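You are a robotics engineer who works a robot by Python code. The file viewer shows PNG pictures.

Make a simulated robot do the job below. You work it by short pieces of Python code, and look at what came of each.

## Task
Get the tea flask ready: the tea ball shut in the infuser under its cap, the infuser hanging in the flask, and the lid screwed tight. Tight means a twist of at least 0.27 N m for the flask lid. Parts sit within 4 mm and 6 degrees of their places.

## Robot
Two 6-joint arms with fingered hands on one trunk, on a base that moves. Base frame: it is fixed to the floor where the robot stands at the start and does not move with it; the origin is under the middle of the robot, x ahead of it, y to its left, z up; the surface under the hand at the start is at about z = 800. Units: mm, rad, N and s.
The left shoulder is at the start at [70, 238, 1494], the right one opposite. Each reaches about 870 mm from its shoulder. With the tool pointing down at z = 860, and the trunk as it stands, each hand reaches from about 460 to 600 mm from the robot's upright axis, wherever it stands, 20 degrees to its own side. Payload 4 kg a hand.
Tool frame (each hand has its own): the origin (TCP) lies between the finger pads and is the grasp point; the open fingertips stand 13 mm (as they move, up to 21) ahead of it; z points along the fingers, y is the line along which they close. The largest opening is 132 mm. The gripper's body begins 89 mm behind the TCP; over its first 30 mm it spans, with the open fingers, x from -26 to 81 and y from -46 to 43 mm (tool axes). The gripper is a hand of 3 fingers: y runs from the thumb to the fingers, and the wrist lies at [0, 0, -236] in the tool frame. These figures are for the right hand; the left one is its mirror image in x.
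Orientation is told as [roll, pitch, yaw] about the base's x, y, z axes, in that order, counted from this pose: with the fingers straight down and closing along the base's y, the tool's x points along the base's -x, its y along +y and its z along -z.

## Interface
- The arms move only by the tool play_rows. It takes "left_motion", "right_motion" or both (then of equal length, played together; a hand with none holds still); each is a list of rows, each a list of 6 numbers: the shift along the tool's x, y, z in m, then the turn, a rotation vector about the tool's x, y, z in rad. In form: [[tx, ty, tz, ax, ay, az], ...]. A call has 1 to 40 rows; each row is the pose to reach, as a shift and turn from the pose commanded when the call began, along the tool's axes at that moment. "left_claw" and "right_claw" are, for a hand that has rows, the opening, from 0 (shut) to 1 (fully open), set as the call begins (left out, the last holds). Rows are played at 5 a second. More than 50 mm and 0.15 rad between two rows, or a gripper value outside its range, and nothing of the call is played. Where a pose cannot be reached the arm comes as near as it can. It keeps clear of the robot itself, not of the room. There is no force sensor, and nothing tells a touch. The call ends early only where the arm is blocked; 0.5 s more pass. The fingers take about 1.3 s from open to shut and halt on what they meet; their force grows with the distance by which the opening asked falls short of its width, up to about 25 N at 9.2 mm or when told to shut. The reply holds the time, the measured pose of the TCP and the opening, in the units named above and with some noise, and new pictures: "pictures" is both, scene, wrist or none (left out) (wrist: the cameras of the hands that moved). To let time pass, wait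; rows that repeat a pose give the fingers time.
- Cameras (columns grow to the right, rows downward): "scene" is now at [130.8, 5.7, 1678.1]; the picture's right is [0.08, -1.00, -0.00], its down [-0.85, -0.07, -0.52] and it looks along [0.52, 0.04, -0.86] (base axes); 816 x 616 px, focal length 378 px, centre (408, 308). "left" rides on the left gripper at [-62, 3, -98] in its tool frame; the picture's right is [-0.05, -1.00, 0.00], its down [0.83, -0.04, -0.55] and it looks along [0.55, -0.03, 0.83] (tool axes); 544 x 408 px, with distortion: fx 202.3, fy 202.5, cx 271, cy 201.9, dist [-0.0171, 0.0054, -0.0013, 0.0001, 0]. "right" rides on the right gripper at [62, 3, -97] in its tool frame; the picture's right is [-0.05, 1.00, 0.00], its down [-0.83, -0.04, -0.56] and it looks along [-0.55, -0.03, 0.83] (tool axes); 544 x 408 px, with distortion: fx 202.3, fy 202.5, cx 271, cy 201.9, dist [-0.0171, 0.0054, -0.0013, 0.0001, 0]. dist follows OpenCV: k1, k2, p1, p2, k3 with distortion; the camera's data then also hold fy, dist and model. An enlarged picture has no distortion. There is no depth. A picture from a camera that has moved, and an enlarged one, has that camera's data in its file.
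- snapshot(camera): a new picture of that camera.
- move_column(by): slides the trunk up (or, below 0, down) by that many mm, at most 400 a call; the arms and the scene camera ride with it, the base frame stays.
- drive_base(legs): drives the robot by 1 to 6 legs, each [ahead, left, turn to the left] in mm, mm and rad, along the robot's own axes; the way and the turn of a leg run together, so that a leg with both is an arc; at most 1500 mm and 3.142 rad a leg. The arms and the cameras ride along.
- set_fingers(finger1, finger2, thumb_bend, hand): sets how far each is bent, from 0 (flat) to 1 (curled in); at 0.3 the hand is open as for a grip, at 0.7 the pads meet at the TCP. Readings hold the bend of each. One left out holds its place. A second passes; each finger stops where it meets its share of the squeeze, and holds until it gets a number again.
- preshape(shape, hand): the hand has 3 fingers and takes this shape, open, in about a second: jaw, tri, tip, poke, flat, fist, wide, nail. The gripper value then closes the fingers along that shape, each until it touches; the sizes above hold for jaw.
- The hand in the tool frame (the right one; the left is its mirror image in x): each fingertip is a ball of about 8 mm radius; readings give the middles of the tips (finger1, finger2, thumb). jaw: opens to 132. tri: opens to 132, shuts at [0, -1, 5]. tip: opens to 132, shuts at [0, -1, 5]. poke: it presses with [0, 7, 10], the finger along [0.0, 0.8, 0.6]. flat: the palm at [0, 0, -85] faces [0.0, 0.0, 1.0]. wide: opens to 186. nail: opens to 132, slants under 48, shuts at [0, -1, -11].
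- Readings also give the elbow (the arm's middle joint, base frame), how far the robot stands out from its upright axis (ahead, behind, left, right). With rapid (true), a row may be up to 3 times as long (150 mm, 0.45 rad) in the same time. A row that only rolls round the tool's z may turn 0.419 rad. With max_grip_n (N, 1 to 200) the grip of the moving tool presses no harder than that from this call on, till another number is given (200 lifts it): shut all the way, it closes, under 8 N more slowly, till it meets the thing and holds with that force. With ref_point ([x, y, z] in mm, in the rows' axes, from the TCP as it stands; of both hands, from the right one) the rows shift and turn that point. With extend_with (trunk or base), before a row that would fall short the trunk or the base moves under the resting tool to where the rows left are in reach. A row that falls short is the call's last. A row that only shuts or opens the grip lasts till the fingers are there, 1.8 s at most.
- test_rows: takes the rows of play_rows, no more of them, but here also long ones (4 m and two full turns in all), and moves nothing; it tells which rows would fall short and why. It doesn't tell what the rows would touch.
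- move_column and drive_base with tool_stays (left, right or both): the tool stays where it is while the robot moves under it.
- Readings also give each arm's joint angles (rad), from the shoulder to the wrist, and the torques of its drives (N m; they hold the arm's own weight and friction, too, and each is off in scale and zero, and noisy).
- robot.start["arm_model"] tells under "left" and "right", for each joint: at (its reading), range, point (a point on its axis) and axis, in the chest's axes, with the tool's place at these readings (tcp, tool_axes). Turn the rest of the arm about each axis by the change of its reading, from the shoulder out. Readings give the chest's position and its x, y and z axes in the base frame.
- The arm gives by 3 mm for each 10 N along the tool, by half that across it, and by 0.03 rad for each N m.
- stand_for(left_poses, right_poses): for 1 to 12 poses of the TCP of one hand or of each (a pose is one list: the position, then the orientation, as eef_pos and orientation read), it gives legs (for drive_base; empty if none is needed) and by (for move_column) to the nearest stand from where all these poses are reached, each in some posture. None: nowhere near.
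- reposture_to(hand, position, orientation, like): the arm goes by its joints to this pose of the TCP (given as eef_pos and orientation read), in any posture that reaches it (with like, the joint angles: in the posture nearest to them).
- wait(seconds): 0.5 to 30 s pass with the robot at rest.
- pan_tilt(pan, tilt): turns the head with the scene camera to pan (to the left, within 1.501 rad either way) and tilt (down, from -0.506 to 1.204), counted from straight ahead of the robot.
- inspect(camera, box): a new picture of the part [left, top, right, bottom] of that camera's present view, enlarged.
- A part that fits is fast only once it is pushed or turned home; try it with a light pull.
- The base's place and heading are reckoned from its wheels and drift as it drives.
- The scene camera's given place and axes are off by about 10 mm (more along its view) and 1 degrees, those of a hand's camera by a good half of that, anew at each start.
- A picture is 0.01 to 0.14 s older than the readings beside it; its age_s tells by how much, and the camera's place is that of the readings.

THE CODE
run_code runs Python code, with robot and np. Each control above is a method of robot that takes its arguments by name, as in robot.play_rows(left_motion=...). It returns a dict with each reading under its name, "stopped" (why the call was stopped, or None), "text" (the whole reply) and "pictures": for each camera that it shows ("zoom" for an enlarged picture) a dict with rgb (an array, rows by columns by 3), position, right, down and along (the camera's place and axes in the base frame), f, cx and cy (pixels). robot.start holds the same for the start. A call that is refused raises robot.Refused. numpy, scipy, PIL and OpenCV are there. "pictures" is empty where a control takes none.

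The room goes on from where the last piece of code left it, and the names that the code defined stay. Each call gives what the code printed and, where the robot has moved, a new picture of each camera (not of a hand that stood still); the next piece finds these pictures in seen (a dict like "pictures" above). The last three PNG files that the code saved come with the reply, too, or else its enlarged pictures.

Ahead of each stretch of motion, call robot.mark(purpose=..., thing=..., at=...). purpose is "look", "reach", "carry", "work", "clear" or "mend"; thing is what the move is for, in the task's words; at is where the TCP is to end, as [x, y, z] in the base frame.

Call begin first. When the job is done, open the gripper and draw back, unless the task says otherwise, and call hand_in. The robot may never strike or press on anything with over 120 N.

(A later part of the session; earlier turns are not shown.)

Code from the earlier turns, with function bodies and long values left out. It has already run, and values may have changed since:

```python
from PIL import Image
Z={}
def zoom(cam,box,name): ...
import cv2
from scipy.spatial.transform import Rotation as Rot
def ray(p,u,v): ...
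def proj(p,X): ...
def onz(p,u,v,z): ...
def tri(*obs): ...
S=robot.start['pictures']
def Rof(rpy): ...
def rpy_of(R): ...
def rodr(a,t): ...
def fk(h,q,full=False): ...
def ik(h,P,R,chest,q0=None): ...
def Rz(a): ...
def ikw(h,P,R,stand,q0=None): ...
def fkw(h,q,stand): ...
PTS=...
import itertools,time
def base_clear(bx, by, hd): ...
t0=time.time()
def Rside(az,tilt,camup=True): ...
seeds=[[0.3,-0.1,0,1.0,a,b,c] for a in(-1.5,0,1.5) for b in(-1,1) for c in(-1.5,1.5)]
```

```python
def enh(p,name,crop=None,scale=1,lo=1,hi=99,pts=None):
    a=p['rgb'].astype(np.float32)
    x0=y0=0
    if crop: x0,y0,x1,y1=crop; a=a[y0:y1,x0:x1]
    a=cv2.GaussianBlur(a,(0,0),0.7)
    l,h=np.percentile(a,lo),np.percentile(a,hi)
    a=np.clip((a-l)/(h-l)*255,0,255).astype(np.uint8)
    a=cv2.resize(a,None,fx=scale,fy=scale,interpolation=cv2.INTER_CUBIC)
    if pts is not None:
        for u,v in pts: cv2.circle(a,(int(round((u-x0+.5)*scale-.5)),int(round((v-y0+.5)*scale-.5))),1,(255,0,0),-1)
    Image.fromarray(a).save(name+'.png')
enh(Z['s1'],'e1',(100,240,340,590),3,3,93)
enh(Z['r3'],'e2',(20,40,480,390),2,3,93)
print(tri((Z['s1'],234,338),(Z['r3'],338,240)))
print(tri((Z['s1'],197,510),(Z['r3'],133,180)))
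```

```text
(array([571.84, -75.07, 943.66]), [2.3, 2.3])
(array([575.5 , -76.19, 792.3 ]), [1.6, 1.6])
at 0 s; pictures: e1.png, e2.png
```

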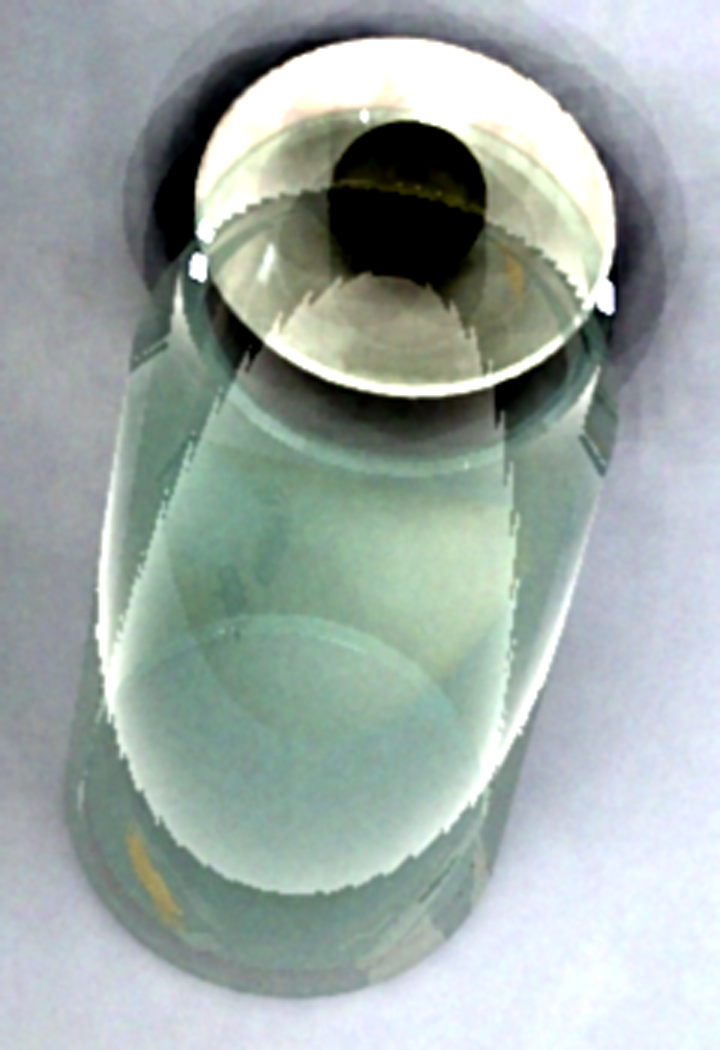

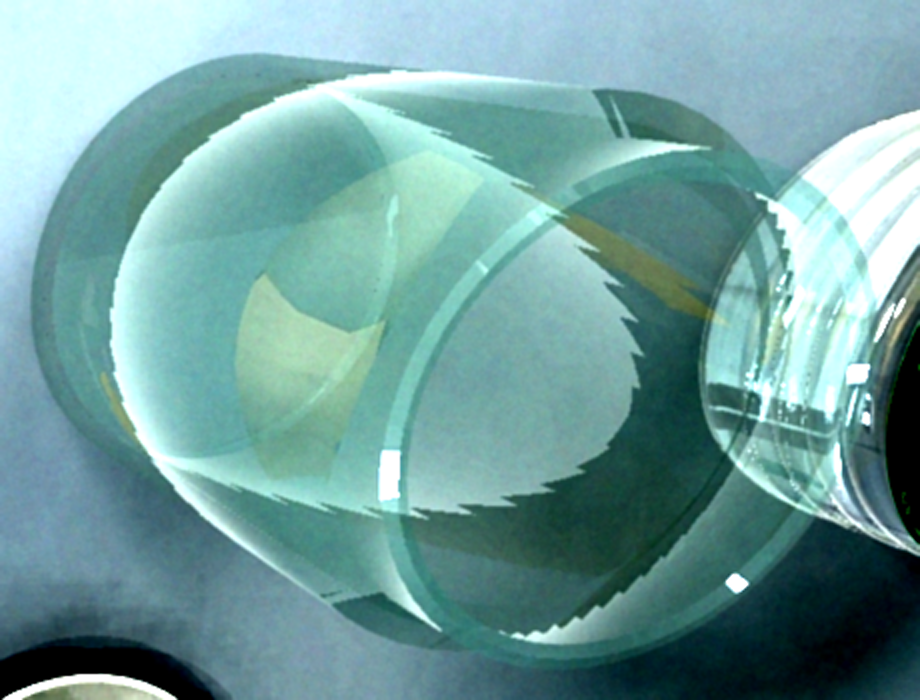

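```python
def sc(r): return r[2] if r[1]<.5 else -r[1]/100
t0=time.time();res=[]
for bx,by,hd in itertools.product([60,80,100,120],[-180,-150,-120,-90],[-.15,-.25,-.35,-.45]):
    a,b=base_clear(bx,by,hd)
    if min(a,b)<30: continue
    L=lambda P,dz: sc(ikw('left',P,Rof([0,0,0]),(bx,by,hd,dz)))
    s=[L((574,-76,1030),0),L((785,-108,812),-150),L((785,-108,812),-190),L((574,-76,1000),-60),L((755,94,825),-60),L((755,94,825),-120)]
    hb=max((sc(ikw('right',(574,-76,865),Rside(az+hd,tl,True),(bx,by,hd,-60),[.2,-.3,0,.7,1.3,-1,-.7])),az,tl) for az in(.9,1.1,1.3) for tl in(.25,.45))
    print((bx,by,hd),round(a),round(b),np.array(s),np.array(hb))
print(time.time()-t0)
```

```text
(60, -180, -0.15) 156 39 [ 0.12 -0.47 -0.36  0.03 -0.46 -0.23] [0.06 1.1  0.25]
(60, -180, -0.25) 148 47 [ 0.08 -0.32 -0.2  -0.02 -0.33 -0.1 ] [-0.1   1.3   0.45]
(60, -180, -0.35) 142 61 [ 0.07 -0.17 -0.06 -0.04 -0.21  0.32] [-0.43  1.3   0.25]
(60, -180, -0.45) 139 79 [ 0.1  -0.04  0.54  0.01 -0.11  0.61] [-0.82  1.3   0.25]
(60, -150, -0.15) 154 59 [ 0.14 -0.52 -0.41  0.06 -0.45 -0.22] [0.1  1.1  0.25]
(60, -150, -0.25) 146 61 [ 0.1  -0.37 -0.25  0.01 -0.31 -0.09] [0.03 1.1  0.25]
(60, -150, -0.35) 140 71 [ 0.07 -0.22 -0.1  -0.04 -0.19  0.4 ] [-0.2   1.3   0.25]
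(60, -150, -0.45) 137 85 [ 0.07 -0.08  0.42 -0.03 -0.08  0.65] [-0.57  1.3   0.25]
(60, -120, -0.15) 152 81 [ 0.08 -0.58 -0.47  0.06 -0.44 -0.22] [0.14 1.1  0.25]
(60, -120, -0.25) 144 80 [ 0.12 -0.42 -0.31  0.03 -0.31 -0.08] [0.06 1.1  0.25]
(60, -120, -0.35) 138 86 [ 0.08 -0.27 -0.16 -0.02 -0.18  0.43] [-0.02  1.1   0.25]
(60, -120, -0.45) 135 97 [ 0.06 -0.13 -0.01 -0.06 -0.07  0.63] [-0.33  1.3   0.25]
(60, -90, -0.15) 149 106 [ 0.01 -0.65 -0.53 -0.02 -0.45 -0.23] [0.19 1.1  0.25]
(60, -90, -0.25) 141 103 [ 0.12 -0.49 -0.37  0.07 -0.31 -0.09] [0.11 1.1  0.25]
(60, -90, -0.35) 136 105 [ 0.1  -0.33 -0.22  0.01 -0.18  0.43] [0.03 1.1  0.25]
(60, -90, -0.45) 132 112 [ 0.07 -0.19 -0.07 -0.05 -0.07  0.62] [-0.14  1.3   0.25]
(80, -180, -0.35) 122 41 [ 0.05 -0.05  0.5  -0.07 -0.09  0.64] [-0.34  1.3   0.25]
(80, -180, -0.45) 119 59 [0.09 0.55 0.47 0.   0.27 0.61] [-0.72  1.3   0.25]
(80, -150, -0.15) 134 45 [ 0.12 -0.4  -0.28  0.05 -0.32 -0.1 ] [0.14 1.3  0.25]
(80, -150, -0.25) 126 45 [ 0.08 -0.25 -0.13 -0.01 -0.19  0.4 ] [0.01 1.1  0.25]
(80, -150, -0.35) 120 53 [ 0.05 -0.1   0.34 -0.07 -0.07  0.62] [-0.09  1.3   0.25]
(80, -150, -0.45) 117 66 [ 0.06  0.43  0.49 -0.06  0.39  0.59] [-0.47  1.3   0.25]
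(80, -120, -0.15) 132 70 [ 0.04 -0.46 -0.34  0.02 -0.32 -0.1 ] [0.18 1.3  0.25]
(80, -120, -0.25) 124 67 [ 0.11 -0.3  -0.19  0.02 -0.19  0.42] [0.11 1.3  0.25]
(80, -120, -0.35) 118 70 [ 0.07 -0.15 -0.04 -0.05 -0.06  0.61] [-0.03  1.3   0.25]
(80, -120, -0.45) 115 79 [ 0.05 -0.01  0.53 -0.08  0.44  0.57] [-0.22  1.3   0.25]
(80, -90, -0.15) 129 97 [-0.06 -0.53 -0.41 -0.11 -0.33 -0.1 ] [0.23 1.3  0.25]
(80, -90, -0.25) 121 91 [ 0.09 -0.37 -0.25  0.06 -0.19  0.4 ] [0.15 1.3  0.25]
(80, -90, -0.35) 116 91 [ 0.09 -0.22 -0.1   0.   -0.06  0.61] [0.08 1.3  0.25]
(80, -90, -0.45) 112 97 [ 0.05 -0.07  0.45 -0.07  0.45  0.56] [-0.04  1.3   0.25]
(100, -180, -0.45) 99 39 [ 0.08  0.54  0.4  -0.01  0.62  0.58] [-0.64  1.3   0.25]
(100, -150, -0.15) 114 35 [ 0.09 -0.28 -0.16  0.04 -0.2   0.37] [0.13 1.3  0.25]
(100, -150, -0.25) 106 31 [ 0.07 -0.13 -0.01 -0.03 -0.07  0.61] [0.06 1.3  0.25]
(100, -150, -0.35) 100 36 [ 0.04  0.35  0.46 -0.1   0.43  0.56] [0.   1.3  0.25]
(100, -150, -0.45) 97 48 [ 0.05  0.57  0.42 -0.08  0.66  0.56] [-0.38  1.3   0.25]
(100, -120, -0.15) 112 62 [ 0.01 -0.34 -0.22 -0.04 -0.2   0.37] [0.18 1.3  0.25]
(100, -120, -0.25) 104 55 [ 0.1  -0.18 -0.07  0.02 -0.07  0.6 ] [0.1  1.3  0.25]
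(100, -120, -0.35) 98 55 [ 0.06 -0.04  0.42 -0.06  0.46  0.55] [0.03 1.3  0.25]
(100, -120, -0.45) 95 62 [ 0.04  0.52  0.45 -0.1   0.69  0.54] [-0.13  1.3   0.25]
(100, -90, -0.15) 109 90 [-0.14 -0.41 -0.29 -0.19 -0.21  0.33] [0.23 1.3  0.25]
(100, -90, -0.25) 101 81 [ 0.04 -0.25 -0.14  0.02 -0.07  0.58] [0.15 1.3  0.25]
(100, -90, -0.35) 96 78 [ 0.08 -0.1   0.32 -0.01  0.46  0.54] [0.08 1.3  0.25]
(100, -90, -0.45) 92 82 [ 0.05  0.44  0.48 -0.09  0.69  0.52] [0.01 1.3  0.25]
(120, -120, -0.15) 92 55 [-0.07 -0.22 -0.1  -0.12 -0.08  0.52] [0.17 1.3  0.25]
(120, -120, -0.25) 84 45 [ 0.09 -0.07  0.3   0.02  0.45  0.54] [0.1  1.3  0.25]
(120, -120, -0.35) 78 42 [ 0.05  0.4   0.4  -0.06  0.7   0.5 ] [0.03 1.3  0.25]
(120, -120, -0.45) 75 47 [ 0.03  0.51  0.38 -0.12  0.7   0.51] [-0.1   1.3   0.25]
(120, -90, -0.15) 89 85 [-0.22 -0.29 -0.18 -0.27 -0.09  0.47] [0.22 1.3  0.25]
(120, -90, -0.25) 81 73 [ 0.   -0.14 -0.02 -0.05  0.44  0.53] [0.15 1.3  0.25]
(120, -90, -0.35) 76 67 [0.08 0.31 0.36 0.   0.67 0.49] [0.07 1.3  0.25]
(120, -90, -0.45) 72 68 [ 0.04  0.46  0.42 -0.09  0.69  0.49] [0.   1.3  0.25]
9.973714590072632
at 0 s; pictures: none, as the robot has not moved
```

```python
from scipy.spatial.transform import Slerp
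LAST=dict(robot.start)
LOG=[]
def upd(r):
    LAST.update({k:v for k,v in r.items() if k not in('pictures',)}); LOG.append({k:v for k,v in r.items() if k not in('pictures','text')}); return r
def pose(h,r=None):
    r=r or LAST; return np.array(r[h+'_eef_pos'],float),Rof(r[h+'_orientation'])
def mkrows(P0,R0_,way,step=40,rstep=.13,ease=True):
    # way: list of (P,R[,step]); straight pieces, rows relative to the start pose
    rows=[];Pa,Ra=P0,R0_
    for w in way:
        Pb,Rb=np.array(w[0],float),w[1]; s=w[2] if len(w)>2 else step
        rv=Rot.from_matrix(Ra.T@Rb).as_rotvec()
        n=max(1,int(np.ceil(max(np.linalg.norm(Pb-Pa)/s,np.linalg.norm(rv)/rstep))))
        for i in range(1,n+1):
            P=Pa+(Pb-Pa)*i/n;R=Ra@Rot.from_rotvec(rv*i/n).as_matrix()
            rows.append(list(R0_.T@(P-P0)/1000)+list(Rot.from_matrix(R0_.T@R).as_rotvec()))
        Pa,Ra=Pb,Rb
    return [[float(x) for x in r] for r in rows]
def show(r,hs=('left',)):
    print('t',r['t'],'stopped',r['stopped'])
    for h in hs:
        print(h,r[h+'_eef_pos'],r[h+'_orientation'],'w',r[h+'_grip_width'],'q',r[h+'_joint angles'],'tq',r[h+'_joint torques'])
    print('base',r['robot x, y, heading'],'chest',r['chest position'])
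def go(h,way,claw=None,step=40,test=False,pictures=None,start=None,**kw):
    P0,R0_=start or pose(h); rows=mkrows(P0,R0_,way,step)
    if test:
        r=robot.test_rows(**{h+'_motion':rows}); print(len(rows),r['text']); return r
    a={h+'_motion':rows}
    if claw is not None:a[h+'_claw']=float(claw)
    if pictures:a['pictures']=pictures
    r=upd(robot.play_rows(**a,**kw)); show(r,(h,)); return r
Y=lambda yaw:Rof([0,0,yaw])
way=[((532,163,1025),Y(-.2)),((540,165,1062),Y(-.7))]
go('left',way,test=True)
```

```text
6 left hand would fall short: row 1, 2, 3, 4, 5, 6 (row 1: the arm would meet the robot's body; short by 16.0 mm and 0.087 rad; another posture of the arm reaches the last pose; with extend_with the robot looks for a place from which the rows are in reach)
left fingertips at the last pose, as now bent (base frame): [[596.0, 213.0, 1058.0], [577.0, 229.0, 1058.0], [490.0, 107.0, 1059.0]]
at 0 s; pictures: scene
```

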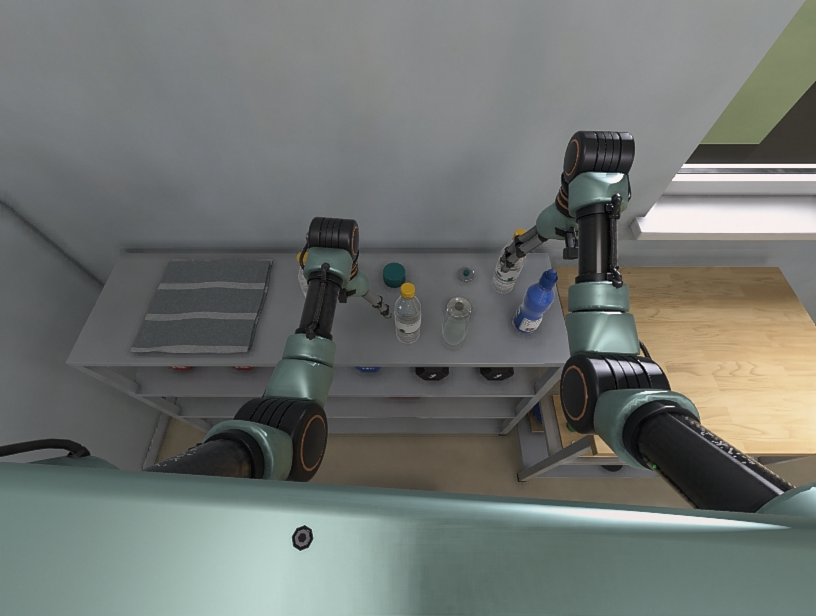

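```python
def tpose(h,P,R,n=1):
    P0,R0_=pose(h)
    row=list(R0_.T@(np.array(P)-P0)/1000)+list(Rot.from_matrix(R0_.T@R).as_rotvec())
    return robot.test_rows(**{h+'_motion':[[float(x) for x in row]]})
ch=np.array(LAST['chest position'])+[0,0,-4]
r=tpose('left',(540,200,1062),Y(-.7));print({k:v for k,v in r.items() if k!='pictures'})
for x,z in [(450,1030),(450,950),(530,1060),(530,960),(600,1060),(600,960),(660,1060)]:
    for y in (180,140,100,60,20):
        q,e,mg=ik('left',(x,y,z),Y(0),ch)
        t=tpose('left',(x,y,z),Y(0))['text'].split('\n')[0]
        print(x,y,z,q.round(2),round(e),t[:120])
```

```text
{'stopped': None, 'text': 'every row is in reach\nleft fingertips at the last pose, as now bent (base frame): [[596.0, 248.0, 1058.0], [577.0, 264.0, 1058.0], [490.0, 142.0, 1059.0]]', 'every row is in reach': '', 'left fingertips at the last pose, as now bent (base frame)': [[596.0, 248.0, 1058.0], [577.0, 264.0, 1058.0], [490.0, 142.0, 1059.0]]}
450 180 1030 [ 0.14 -0.2   0.    1.79 -0.21 -1.93  1.52] 0 left hand would fall short: row 1 (row 1: the arm would meet the robot's body; short by 94.0 mm and 0.0 rad; no clear po
450 140 1030 [ 0.14 -0.34  0.    1.76 -0.35 -1.89  1.51] 0 left hand would fall short: row 1 (row 1: the arm would meet the robot's body; short by 94.0 mm and 0.0 rad; no clear po
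450 100 1030 [ 0.16 -0.4   0.    1.69 -0.37 -1.87  1.53] 11 left hand would fall short: row 1 (row 1: the arm would meet the robot's body; short by 110.0 mm and 0.0 rad; no clear p
450 60 1030 [ 0.21 -0.4   0.    1.6  -0.29 -1.88  1.59] 33 left hand would fall short: row 1 (row 1: the arm would meet the robot's body; short by 137.0 mm and 0.0 rad; no clear p
450 20 1030 [ 0.28 -0.4   0.    1.48 -0.21 -1.87  1.65] 54 left hand would fall short: row 1 (row 1: the arm would meet the robot's body; short by 168.0 mm and 0.0 rad; no clear p
450 180 950 [ 0.1  -0.16  0.    1.58 -0.16 -1.69  1.57] 0 left hand would fall short: row 1 (row 1: the arm would meet the robot's body; short by 90.0 mm and 0.0 rad; another pos
450 140 950 [ 0.11 -0.27  0.    1.55 -0.27 -1.66  1.58] 0 left hand would fall short: row 1 (row 1: the arm would meet the robot's body; short by 90.0 mm and 0.0 rad; no clear po
450 100 950 [ 0.11 -0.38  0.    1.5  -0.37 -1.62  1.6 ] 0 left hand would fall short: row 1 (row 1: the arm would meet the robot's body; short by 107.0 mm and 0.0 rad; no clear p
450 60 950 [ 0.16 -0.4   0.    1.41 -0.34 -1.61  1.64] 16 left hand would fall short: row 1 (row 1: the arm would meet the robot's body; short by 134.0 mm and 0.0 rad; no clear p
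450 20 950 [ 0.24 -0.4   0.    1.28 -0.27 -1.61  1.68] 36 left hand would fall short: row 1 (row 1: the arm would meet the robot's body; short by 166.0 mm and 0.0 rad; no clear p
530 180 1060 [ 0.41 -0.16  0.    1.52 -0.15 -1.93  1.58] 0 every row is in reach
530 140 1060 [ 0.41 -0.26  0.    1.49 -0.25 -1.91  1.59] 0 left hand would fall short: row 1 (row 1: the arm would meet the robot's body; short by 78.0 mm and 0.0 rad; no clear po
530 100 1060 [ 0.42 -0.36  0.    1.44 -0.34 -1.87  1.62] 0 left hand would fall short: row 1 (row 1: the arm would meet the robot's body; short by 97.0 mm and 0.0 rad; no clear po
530 60 1060 [ 0.46 -0.4   0.    1.35 -0.33 -1.85  1.67] 10 left hand would fall short: row 1 (row 1: the arm would meet the robot's body; short by 126.0 mm and 0.0 rad; no clear p
530 20 1060 [ 0.55 -0.4   0.    1.2  -0.24 -1.83  1.74] 30 left hand would fall short: row 1 (row 1: the arm would meet the robot's body; short by 160.0 mm and 0.0 rad; no clear p
530 180 960 [ 0.37 -0.13  0.    1.26 -0.12 -1.64  1.61] 0 every row is in reach
530 140 960 [ 0.38 -0.21  0.    1.23 -0.2  -1.62  1.64] 0 left hand would fall short: row 1 (row 1: the arm would meet the robot's body; short by 33.0 mm and 0.0 rad; no clear po
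530 100 960 [ 0.4  -0.3   0.    1.17 -0.27 -1.59  1.68] 0 left hand would fall short: row 1 (row 1: the arm would meet the robot's body; short by 67.0 mm and 0.0 rad; no clear po
530 60 960 [ 0.42 -0.37  0.    1.1  -0.33 -1.55  1.74] 0 left hand would fall short: row 1 (row 1: the arm would meet the robot's body; short by 105.0 mm and 0.0 rad; no clear p
530 20 960 [ 0.5  -0.4   0.    0.95 -0.32 -1.51  1.8 ] 10 left hand would fall short: row 1 (row 1: the arm would meet the robot's body; short by 144.0 mm and 0.0 rad; no clear p
600 180 1060 [ 0.65 -0.12  0.    1.14 -0.1  -1.79  1.62] 0 every row is in reach
600 140 1060 [ 0.66 -0.2   0.    1.1  -0.16 -1.77  1.66] 0 every row is in reach
600 100 1060 [ 0.68 -0.27  0.    1.05 -0.22 -1.74  1.71] 0 left hand would fall short: row 1 (row 1: the arm would meet the robot's body; short by 117.0 mm and 0.0 rad; no clear p
600 60 1060 [ 0.71 -0.34  0.    0.96 -0.26 -1.7   1.77] 0 left hand would fall short: row 1 (row 1: the arm would meet the robot's body; short by 144.0 mm and 0.0 rad; no clear p
600 20 1060 [ 0.77 -0.4   0.    0.84 -0.28 -1.65  1.84] 1 left hand would fall short: row 1 (row 1: the arm would meet the robot's body; short by 174.0 mm and 0.0 rad; no clear p
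600 180 960 [ 0.66 -0.1   0.    0.8  -0.08 -1.47  1.64] 0 every row is in reach
600 140 960 [ 0.69 -0.17  0.    0.75 -0.13 -1.44  1.7 ] 0 every row is in reach
600 100 960 [ 0.73 -0.23  0.    0.65 -0.18 -1.4   1.76] 0 every row is in reach
600 60 960 [ 0.81 -0.29  0.    0.49 -0.21 -1.33  1.84] 0 left hand would fall short: row 1 (row 1: the arm would meet the robot's body; short by 126.0 mm and 0.0 rad; another po
600 20 960 [ 0.96 -0.34  0.    0.19 -0.21 -1.17  1.94] 4 left hand would fall short: row 1 (row 1: the arm would meet the robot's body; short by 160.0 mm and 0.0 rad; no clear p
660 180 1060 [ 0.94 -0.1   0.    0.62 -0.06 -1.57  1.65] 0 every row is in reach
660 140 1060 [ 0.98 -0.16  0.    0.54 -0.09 -1.53  1.71] 0 every row is in reach
660 100 1060 [ 1.06 -0.22  0.    0.37 -0.11 -1.45  1.78] 0 every row is in reach
660 60 1060 [ 1.15 -0.28  0.    0.19 -0.11 -1.34  1.85] 5 left hand would fall short: row 1 (row 1: the arm would meet the robot's body; short by 172.0 mm and 0.0 rad; the last p
660 20 1060 [ 1.15 -0.34  0.    0.19 -0.14 -1.31  1.91] 13 left hand would fall short: row 1 (row 1: the arm would meet the robot's body; short by 205.0 mm and 0.0 rad; the last p
at 0 s; pictures: scene
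```

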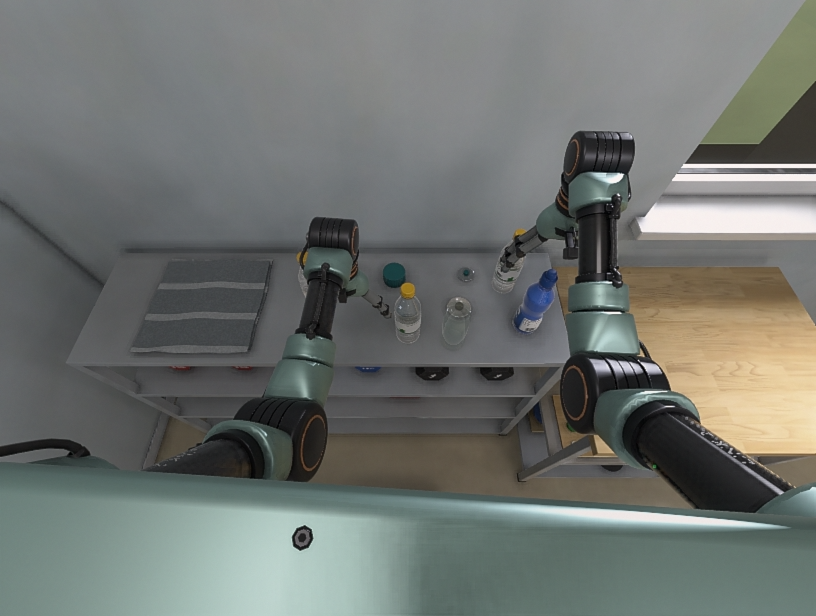

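```python
def tq(h,qs):
    P0,R0_=pose(h);rows=[]
    for q in qs:
        P,R=fk(h,q);P=P+ch
        rows.append([float(x) for x in list(R0_.T@(P-P0)/1000)+list(Rot.from_matrix(R0_.T@R).as_rotvec())])
    return robot.test_rows(**{h+'_motion':rows})['text'].split('\n')[0]
LIM={}
for q1 in (-.1,.1,.3,.5,.7,.9,1.1,1.3):
    lo,hi=-.4,0.05
    q4=0.9 if q1>.3 else 1.2
    mk=lambda q2:[q1,q2,0,q4,-.1,-1.5,1.6]
    t=tq('left',[[.4,0,0,1.2,-.1,-1.6,1.6],mk(hi)])
    for i in range(6):
        m=(lo+hi)/2
        t2=tq('left',[[.4,0,0,1.2,-.1,-1.6,1.6],mk(.05),mk(m)])
        if t2.startswith('every'):hi=m
        else:lo=m;why=t2
    LIM[q1]=hi;print(q1,round(hi,3),t[:30],why[:90])
```

```text
-0.1 -0.175 every row is in reach left hand would fall short: row 3 (row 3: the arm would meet the robot's body; short by 6.
0.1 -0.168 every row is in reach left hand would fall short: row 3 (row 3: the arm would meet the robot's body; short by 4.
0.3 -0.161 every row is in reach left hand would fall short: row 3 (row 3: the arm would meet the robot's body; short by 3.
0.5 -0.217 every row is in reach left hand would fall short: row 3 (row 3: the arm would meet the robot's body; short by 4.
0.7 -0.273 every row is in reach left hand would fall short: row 3 (row 3: the arm would meet the robot's body; short by 5.
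0.9 -0.33 every row is in reach left hand would fall short: row 3 (row 3: the arm would meet the robot's body; short by 9.
1.1 -0.358 every row is in reach left hand would fall short: row 3 (row 3: the arm would meet the robot's body; short by 6.
1.3 -0.393 every row is in reach left hand would fall short: row 3 (row 3: the arm would meet the robot's body; short by 6.
at 0 s; pictures: scene
```

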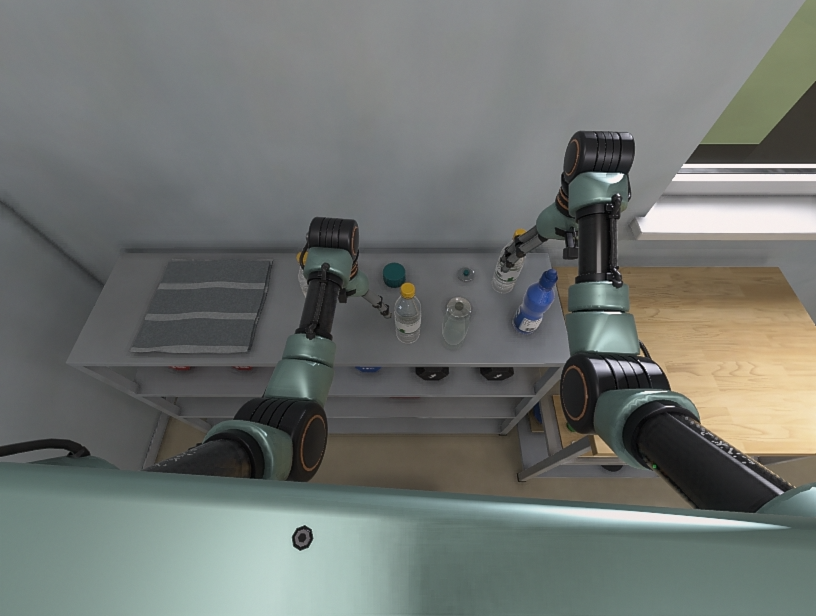

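```python
lq=np.array(list(LIM.keys()));lv=np.array([-.175,-.168,-.161,-.217,-.273,-.33,-.358,-.393])
def sc(r):
    q=r[0]
    return min(r[2],q[1]-np.interp(q[0],lq,lv)) if r[1]<.5 else -r[1]/100-.2
print('phase1')
for bx,by,hd in [(125,-100,-.4),(125,-100,-.45),(125,-100,-.5),(110,-130,-.4),(110,-130,-.45),(100,-100,-.5),(100,-120,-.5),(90,-100,-.55)]:
    a,b=base_clear(bx,by,hd)
    L=lambda P,dz: sc(ikw('left',P,Rof([0,0,-1]),(bx,by,hd,dz)))
    print((bx,by,hd),round(a),round(b),np.array([L((574,-76,1030),0),L((574,-76,960),0),L((785,-108,812),-130),L((785,-108,812),-160),L((675,-92,812),-130),L((675,-92,950),-130),L((765,212,930),-130),L((755,94,825),0),L((755,94,825),-60)]))
print('phase2');res=[]
for X,Yr,dz in itertools.product([520,560,600,630],[110,130,150],[-120,-170,-220,-270]):
    st=(0,0,0,dz)
    l=min(sc(ikw('left',(X,Yr,z),Y(-1),st)) for z in(950,1000))
    if l<0: continue
    hb=max((sc(ikw('right',(X,Yr,880),Rside(az,tl,True),st,[.2,-.3,0,.7,1.3,-1,-.7])),az,tl) for az in(1.15,1.3,1.45,1.6) for tl in(0,.15,.3))
    print(X,Yr,dz,round(l,3),np.round(hb,3))
```

```text
phase1
(125, -100, -0.4) 70 56 [-0.    0.03  0.31  0.3   0.12 -0.26  0.32 -0.22  0.54]
(125, -100, -0.45) 68 57 [ 0.04  0.1   0.34  0.34  0.18 -0.29  0.38  0.38  0.58]
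(125, -100, -0.5) 67 61 [ 0.03  0.17  0.38  0.38  0.25 -0.31  0.47  0.52  0.63]
(110, -130, -0.4) 87 44 [ 0.04  0.15  0.38  0.36  0.2  -0.25  0.35 -0.31  0.6 ]
(110, -130, -0.45) 85 49 [ 0.03  0.22  0.41  0.4   0.26 -0.27  0.41 -0.26  0.64]
(100, -100, -0.5) 92 80 [ 0.04  0.21  0.43  0.42  0.27 -0.24  0.42 -0.26  0.64]
(100, -120, -0.5) 94 68 [ 0.04  0.26  0.45  0.45  0.31 -0.24  0.45 -0.26  0.67]
(90, -100, -0.55) 102 94 [ 0.05  0.26  0.49  0.48  0.34 -0.22  0.48 -0.27  0.69]
phase2
600 110 -120 0.01 [-0.02  1.15  0.3 ]
600 130 -120 0.047 [-0.03  1.15  0.3 ]
600 150 -120 0.078 [-0.04  1.15  0.3 ]
630 110 -120 0.074 [-0.27  1.15  0.3 ]
630 110 -170 0.074 [0.11 1.3  0.3 ]
630 130 -120 0.106 [-0.31  1.15  0.3 ]
630 130 -170 0.059 [0.04 1.15 0.15]
630 150 -120 0.139 [-0.35  1.15  0.3 ]
630 150 -170 0.046 [-0.06  1.15  0.3 ]
at 0 s; pictures: none, as the robot has not moved
```

```python
way=[((527,200,1030),Y(-.2)),((515,285,1060),Y(-.6))]
r=go('left',way,test=True)
assert r['text'].startswith('every')
robot.mark(purpose='reach',thing='tea ball',at=[690,-90,1060])
r=go('left',way)
def leg(dx,dy,th):
    if abs(th)<1e-6: return [float(dx),float(dy),0.]
    M=np.array([[np.sin(th),-(1-np.cos(th))],[1-np.cos(th),np.sin(th)]])/th
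    a=np.linalg.solve(M,[dx,dy]);return [float(a[0]),float(a[1]),float(th)]
L=leg(101,-111,-.48);print(L)
r=upd(robot.drive_base(legs=[L]));show(r,('left','right'))
print(r['text'])
```

```text
6 every row is in reach
left fingertips at the last pose, as now bent (base frame): [[566.0, 339.0, 1056.0], [546.0, 352.0, 1056.0], [472.0, 222.0, 1057.0]]
t 2.3 stopped None
left [514.6, 286.1, 1061.7] [0.0, -0.006, -0.596] w 132.0 q [0.349, 0.141, 0.0, 1.613, 0.147, -1.955, 0.981] tq [15.11, 2.33, -0.28, 4.7, 0.04, 0.05, 0.02]
base [4.2, 1.6, -0.001] chest [4.9, 0.8, 1493.4]
[125.6933123858047, -84.62057103786455, -0.48]
t 4.7 stopped None
left [687.7, -102.6, 1061.7] [-0.001, -0.003, -1.086] w 132.0 q [0.349, 0.141, 0.0, 1.614, 0.145, -1.957, 0.983] tq [15.2, 2.2, -0.14, 4.68, -0.04, 0.01, 0.03]
right [509.5, -579.5, 1119.1] [-0.001, 0.002, -0.49] w 131.5 q [0.616, -0.049, 0.0, 1.395, -0.044, -2.011, -1.562] tq [14.62, -1.57, -0.34, 6.37, -0.02, -0.14, -0.03]
base [99.7, -116.0, -0.493] chest [104.4, -115.4, 1494.0]
t: 4.7
left_eef_pos: [687.7, -102.6, 1061.7]
left_orientation: [-0.001, -0.003, -1.086]
left_grip_width: 132.0
left_shape: jaw
left_bend: [0.3, 0.3, 0.3]
left_fingertips: [[-12.0, 74.2, 4.9], [11.8, 73.5, 4.9], [0.6, -74.7, 3.7]]
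left_joint angles: [0.349, 0.141, 0.0, 1.614, 0.145, -1.957, 0.983]
left_joint torques: [15.2, 2.2, -0.14, 4.68, -0.04, 0.01, 0.03]
left_elbow: [413.2, 41.8, 1204.6]
right_eef_pos: [509.5, -579.5, 1119.1]
right_orientation: [-0.001, 0.002, -0.49]
right_grip_width: 131.5
right_shape: jaw
right_bend: [0.3, 0.3, 0.3]
right_fingertips: [[12.5, 74.3, 5.4], [-11.3, 74.5, 5.1], [0.2, -74.8, 3.9]]
right_joint angles: [0.616, -0.049, 0.0, 1.395, -0.044, -2.011, -1.562]
right_joint torques: [14.62, -1.57, -0.34, 6.37, -0.02, -0.14, -0.03]
right_elbow: [240.7, -441.5, 1252.2]
trunk travel left (down, up): [-940.0, 0.0]
robot x, y, heading: [99.7, -116.0, -0.493]
stands out: [621.0, 269.0, 364.0, 304.0]
chest position: [104.4, -115.4, 1494.0]
chest axes: [[0.8824, -0.4704, -0.0034], [0.4704, 0.8824, 0.0002], [0.0029, -0.0018, 1.0]]
head pan, tilt: [0.079, 1.023]
at 5 s; pictures: scene, right, left
```

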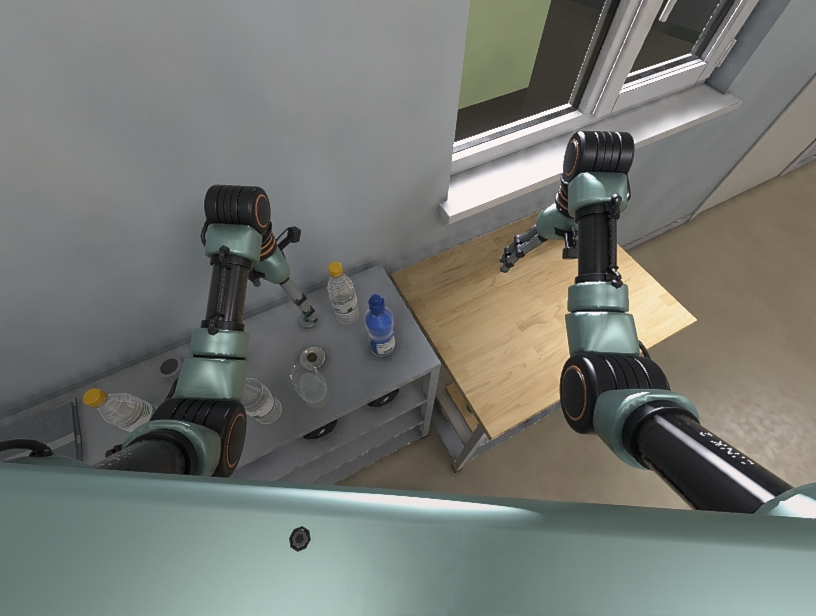

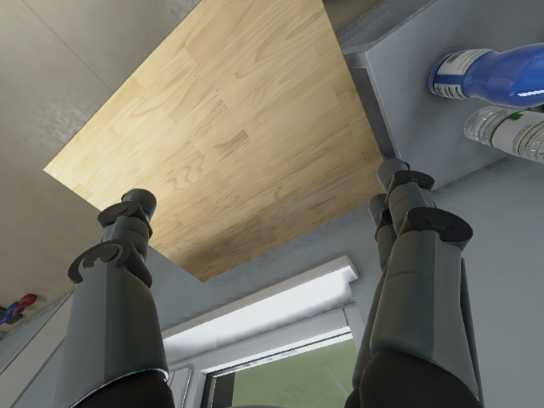

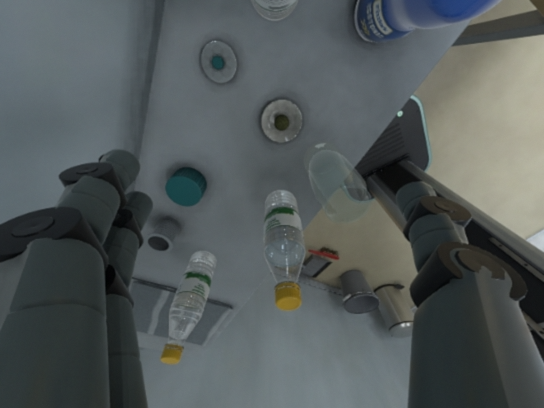

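```python
for i in range(4):
    r=robot.snapshot(camera='left');p=r['pictures']['left']
    print([k for k in r if k!='pictures'],p['position'],p['along'],p['right'],r.get('left_eef_pos'),r.get('left_orientation'))
A={}
A['full']=p
A['ball']=zoom('left',[236,87,327,155],'a_ball')
A['cap']=zoom('left',[172,28,263,96],'a_cap')
A['inf']=zoom('left',[125,160,245,260],'a_inf')
```

```text
['stopped', 'text', 'taken'] [ 719.6 -156.6 1159. ] [-0.28  0.48 -0.83] [-0.86 -0.51 -0.  ] None None
['stopped', 'text', 'taken'] [ 719.6 -156.6 1159. ] [-0.28  0.48 -0.83] [-0.86 -0.51 -0.  ] None None
['stopped', 'text', 'taken'] [ 719.6 -156.6 1159. ] [-0.28  0.48 -0.83] [-0.86 -0.51 -0.  ] None None
['stopped', 'text', 'taken'] [ 719.6 -156.6 1159. ] [-0.28  0.48 -0.83] [-0.86 -0.51 -0.  ] None None
a_ball 1204.7 209.3 687.3 (410, 544, 3)
a_cap 1197.1 591.3 1036.5 (410, 544, 3)
a_inf 822.4 624.3 170.6 (410, 544, 3)
at 5 s; pictures: a_ball.png, a_cap.png, a_inf.png
```

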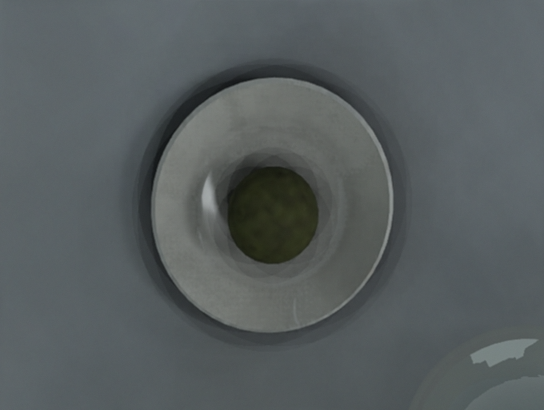

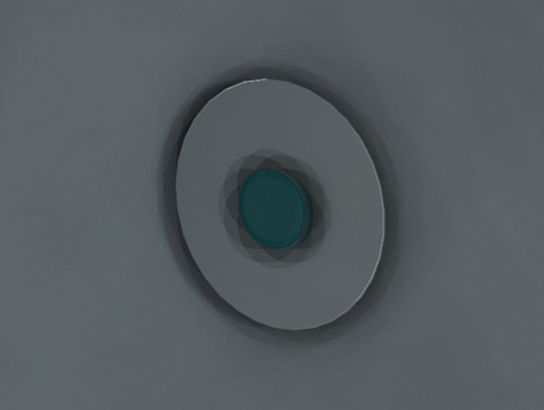

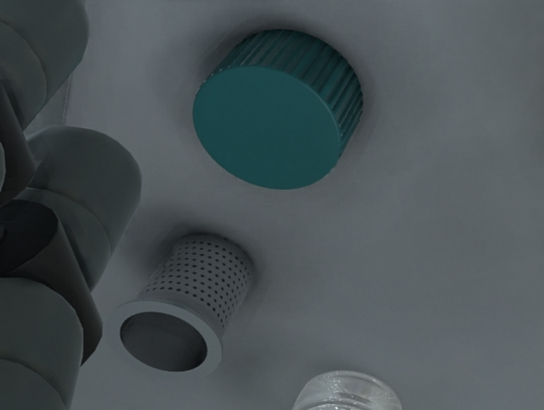

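```python
A['flask']=zoom('left',[280,135,400,235],'a_flask')
A['sc']=zoom('scene',[245,305,381,408],'a_sc')
A['sc2']=zoom('scene',[100,320,236,423],'a_sc2')
```

```text
a_flask 824.4 -10.9 273.3 (410, 544, 3)
a_sc 2260.9 976.2 17.9 (616, 816, 3)
a_sc2 2260.9 1843.3 -71.8 (616, 816, 3)
at 5 s; pictures: a_flask.png, a_sc.png, a_sc2.png
```

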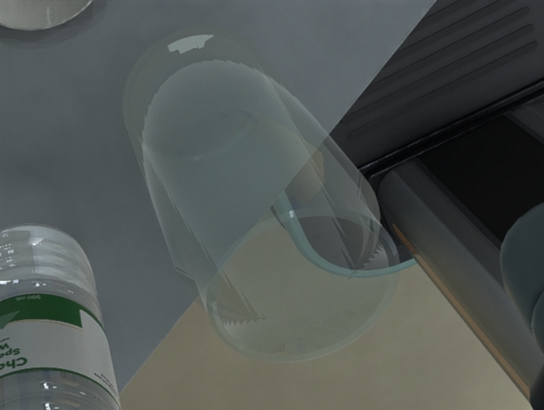

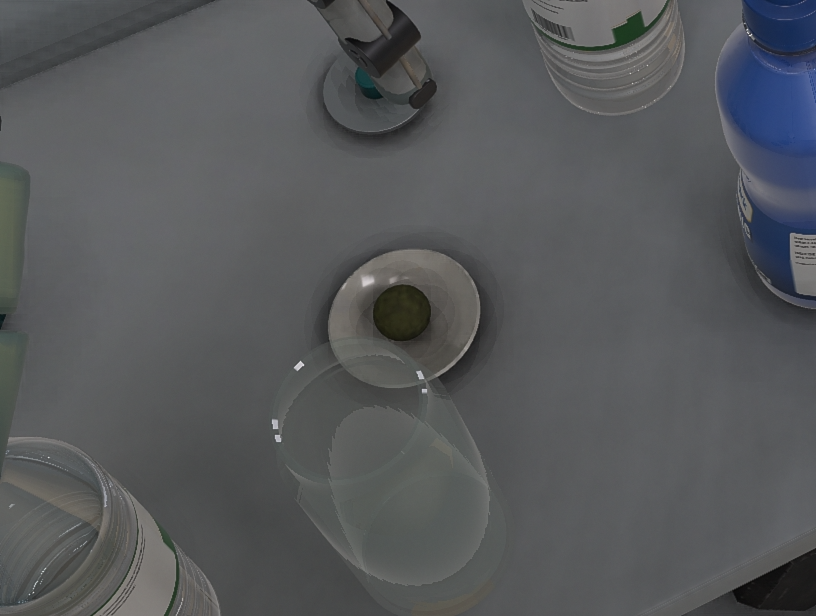

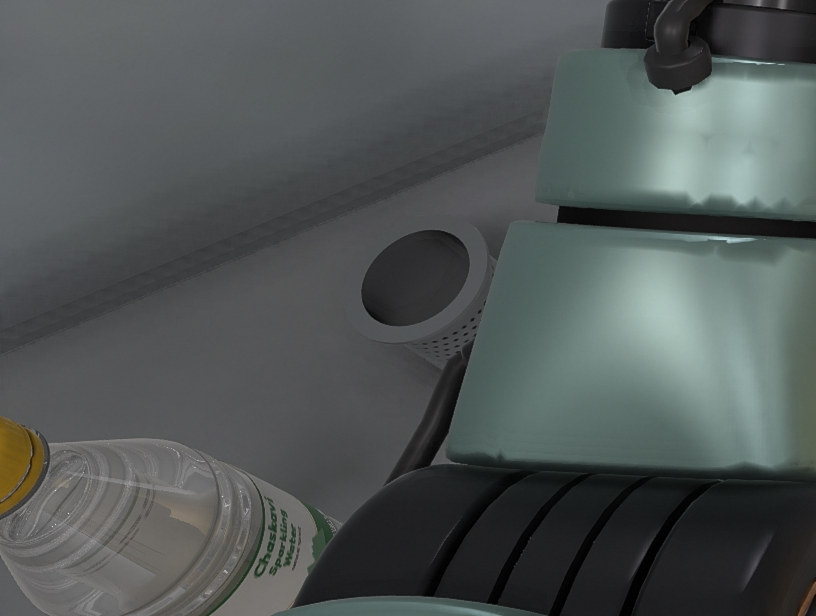

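```python
print('ball',tri((A['ball'],273,215),(A['sc'],402,312)))
print('dish',tri((A['ball'],272,204),(A['sc'],404,318)))
print('cap',tri((A['cap'],280,204),(A['sc'],374,92)))
print('inf',tri((A['inf'],164,339),(A['sc2'],416,278)))
print('flask',tri((A['flask'],303,287),(A['sc'],351,411)))
print('old+new knob',tri((A['cap'],272,209),(Z['s1'],278,100),(Z['r2'],207,335)))
print('lid top',tri((A['inf'],267,127),(Z['s2'],325,128)))
for z in (795,805,815):
    print(z,'ball',onz(A['ball'],273,215,z),'cap',onz(A['cap'],280,204,z))
print('wall line',[onz(A['full'],u,v,797) for u,v in [(164,5),(143,120),(135,260)]], [onz(A['sc2'],u,v,797) for u,v in [(10,350),(530,137)]])
sc1=seen['scene']
print('capA',tri((A['full'],288,303),(Z['s2'],407,228)))
print('capC',tri((A['full'],171,360),(sc1,91,397)))
print('capB',tri((S['scene'],520,231),(sc1,335,267)),'blue',tri((S['scene'],551,274),(sc1,376,299)))
```

```text
ball (array([ 666.17, -101.43,  808.06]), [0.7, 0.7])
dish (array([ 666.92, -101.71,  800.46]), [0.1, 0.1])
cap (array([ 795.65, -119.85,  771.93]), [1.8, 1.8])
inf (array([759.02, 209.84, 859.41]), [9.5, 9.5])
flask (array([564.52, -85.13, 951.39]), [2.1, 2.1])
old+new knob (array([ 794.9, -116.1,  797.4]), [6.6, 7.0, 0.8])
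lid top (array([762.76,  96.15, 826.43]), [1.4, 1.4])
795 ball [664.25 -98.64 795.  ] cap [ 790.96 -123.75  795.  ]
805 ball [ 665.77 -100.23  805.  ] cap [ 789.   -124.65  805.  ]
815 ball [ 667.29 -101.82  815.  ] cap [ 787.04 -125.56  815.  ]
wall line [array([ 876.65, -144.58,  797.  ]), array([870.1 ,  17.82, 797.  ]), array([815.16, 397.34, 797.  ])] [array([822.64, 387.31, 797.  ]), array([837.73, 180.12, 797.  ])]
capA (array([ 577.13,   41.88, 1019.53]), [0.0, 0.0])
capC (array([ 650.01,  270.34, 1021.52]), [10.0, 10.0])
capB (array([ 794.66, -224.07,  968.78]), [9.2, 9.2]) blue (array([ 660.74, -279.77,  981.65]), [6.0, 6.0])
at 5 s; pictures: none, as the robot has not moved
```

```python
A['pose']=pose('left');A['q']=LAST['left_joint angles'];A['r']=dict(LAST)
ST=(104.4,-115.4,-.49,-100)
for n,P in dict(ball=(666,-101,812),cap=(790,-122,810),inf=(759,205,865),infhi=(759,205,920),caphi=(790,-122,900)).items():
    r_=ikw('left',P,Y(-1.5),ST);print(n,round(sc(r_),2),r_[0].round(2))
robot.mark(purpose='reach',thing='tea ball',at=[666,-101,812])
r=upd(robot.move_column(by=-100));show(r,('left','right'))
def box_at(X,w=91,cam='left',p=None):
    p=p or robot.snapshot(camera=cam)['pictures'][cam]
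    H,W=p['rgb'].shape[:2];h=w*H/W
    u,v=proj(p,X)[0];u=np.clip(u,w/2,W-w/2);v=np.clip(v,h/2,H-h/2)
    return [int(u-w/2),int(v-h/2),int(u+w/2),int(v+h/2)]
B={'pose':pose('left'),'r':dict(LAST)}
B['full']=robot.snapshot(camera='left')['pictures']['left']
B['ball']=zoom('left',box_at((666,-101,805),110,p=B['full']),'b_ball')
B['cap']=zoom('left',box_at((790,-122,803),110,p=B['full']),'b_cap')
Image.fromarray(B['full']['rgb']).save('b_full.png')
```

```text
ball 0.25 [ 0.25  0.09  0.    1.28  0.09 -1.54  0.54]
cap -0.26 [ 0.9   0.12  0.    0.19  0.08 -1.08  0.43]
inf 0.6 [ 0.22  0.77  0.    1.04  0.76 -1.41  0.19]
infhi 0.49 [ 0.17  0.88  0.    1.21  0.86 -1.51  0.29]
caphi 0.42 [ 0.7   0.14  0.    0.85  0.11 -1.56  0.47]
t 6.5 stopped None
left [687.2, -103.0, 961.8] [-0.001, -0.005, -1.086] w 132.0 q [0.351, 0.141, 0.0, 1.616, 0.147, -1.957, 0.983] tq [15.2, 2.02, -0.18, 4.39, -0.1, 0.15, -0.04]
right [511.3, -578.4, 1020.4] [0.0, 0.003, -0.488] w 131.5 q [0.62, -0.049, 0.0, 1.393, -0.044, -2.009, -1.56] tq [14.77, -1.64, -0.16, 5.78, -0.01, 0.02, -0.03]
base [99.7, -115.9, -0.493] chest [103.5, -114.7, 1394.5]
b_ball 995.2 202.7 512.2 (410, 544, 3)
b_cap 982.5 639.6 890.1 (410, 544, 3)
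at 7 s; pictures: scene, right, left, b_ball.png, b_cap.png, b_full.png
```

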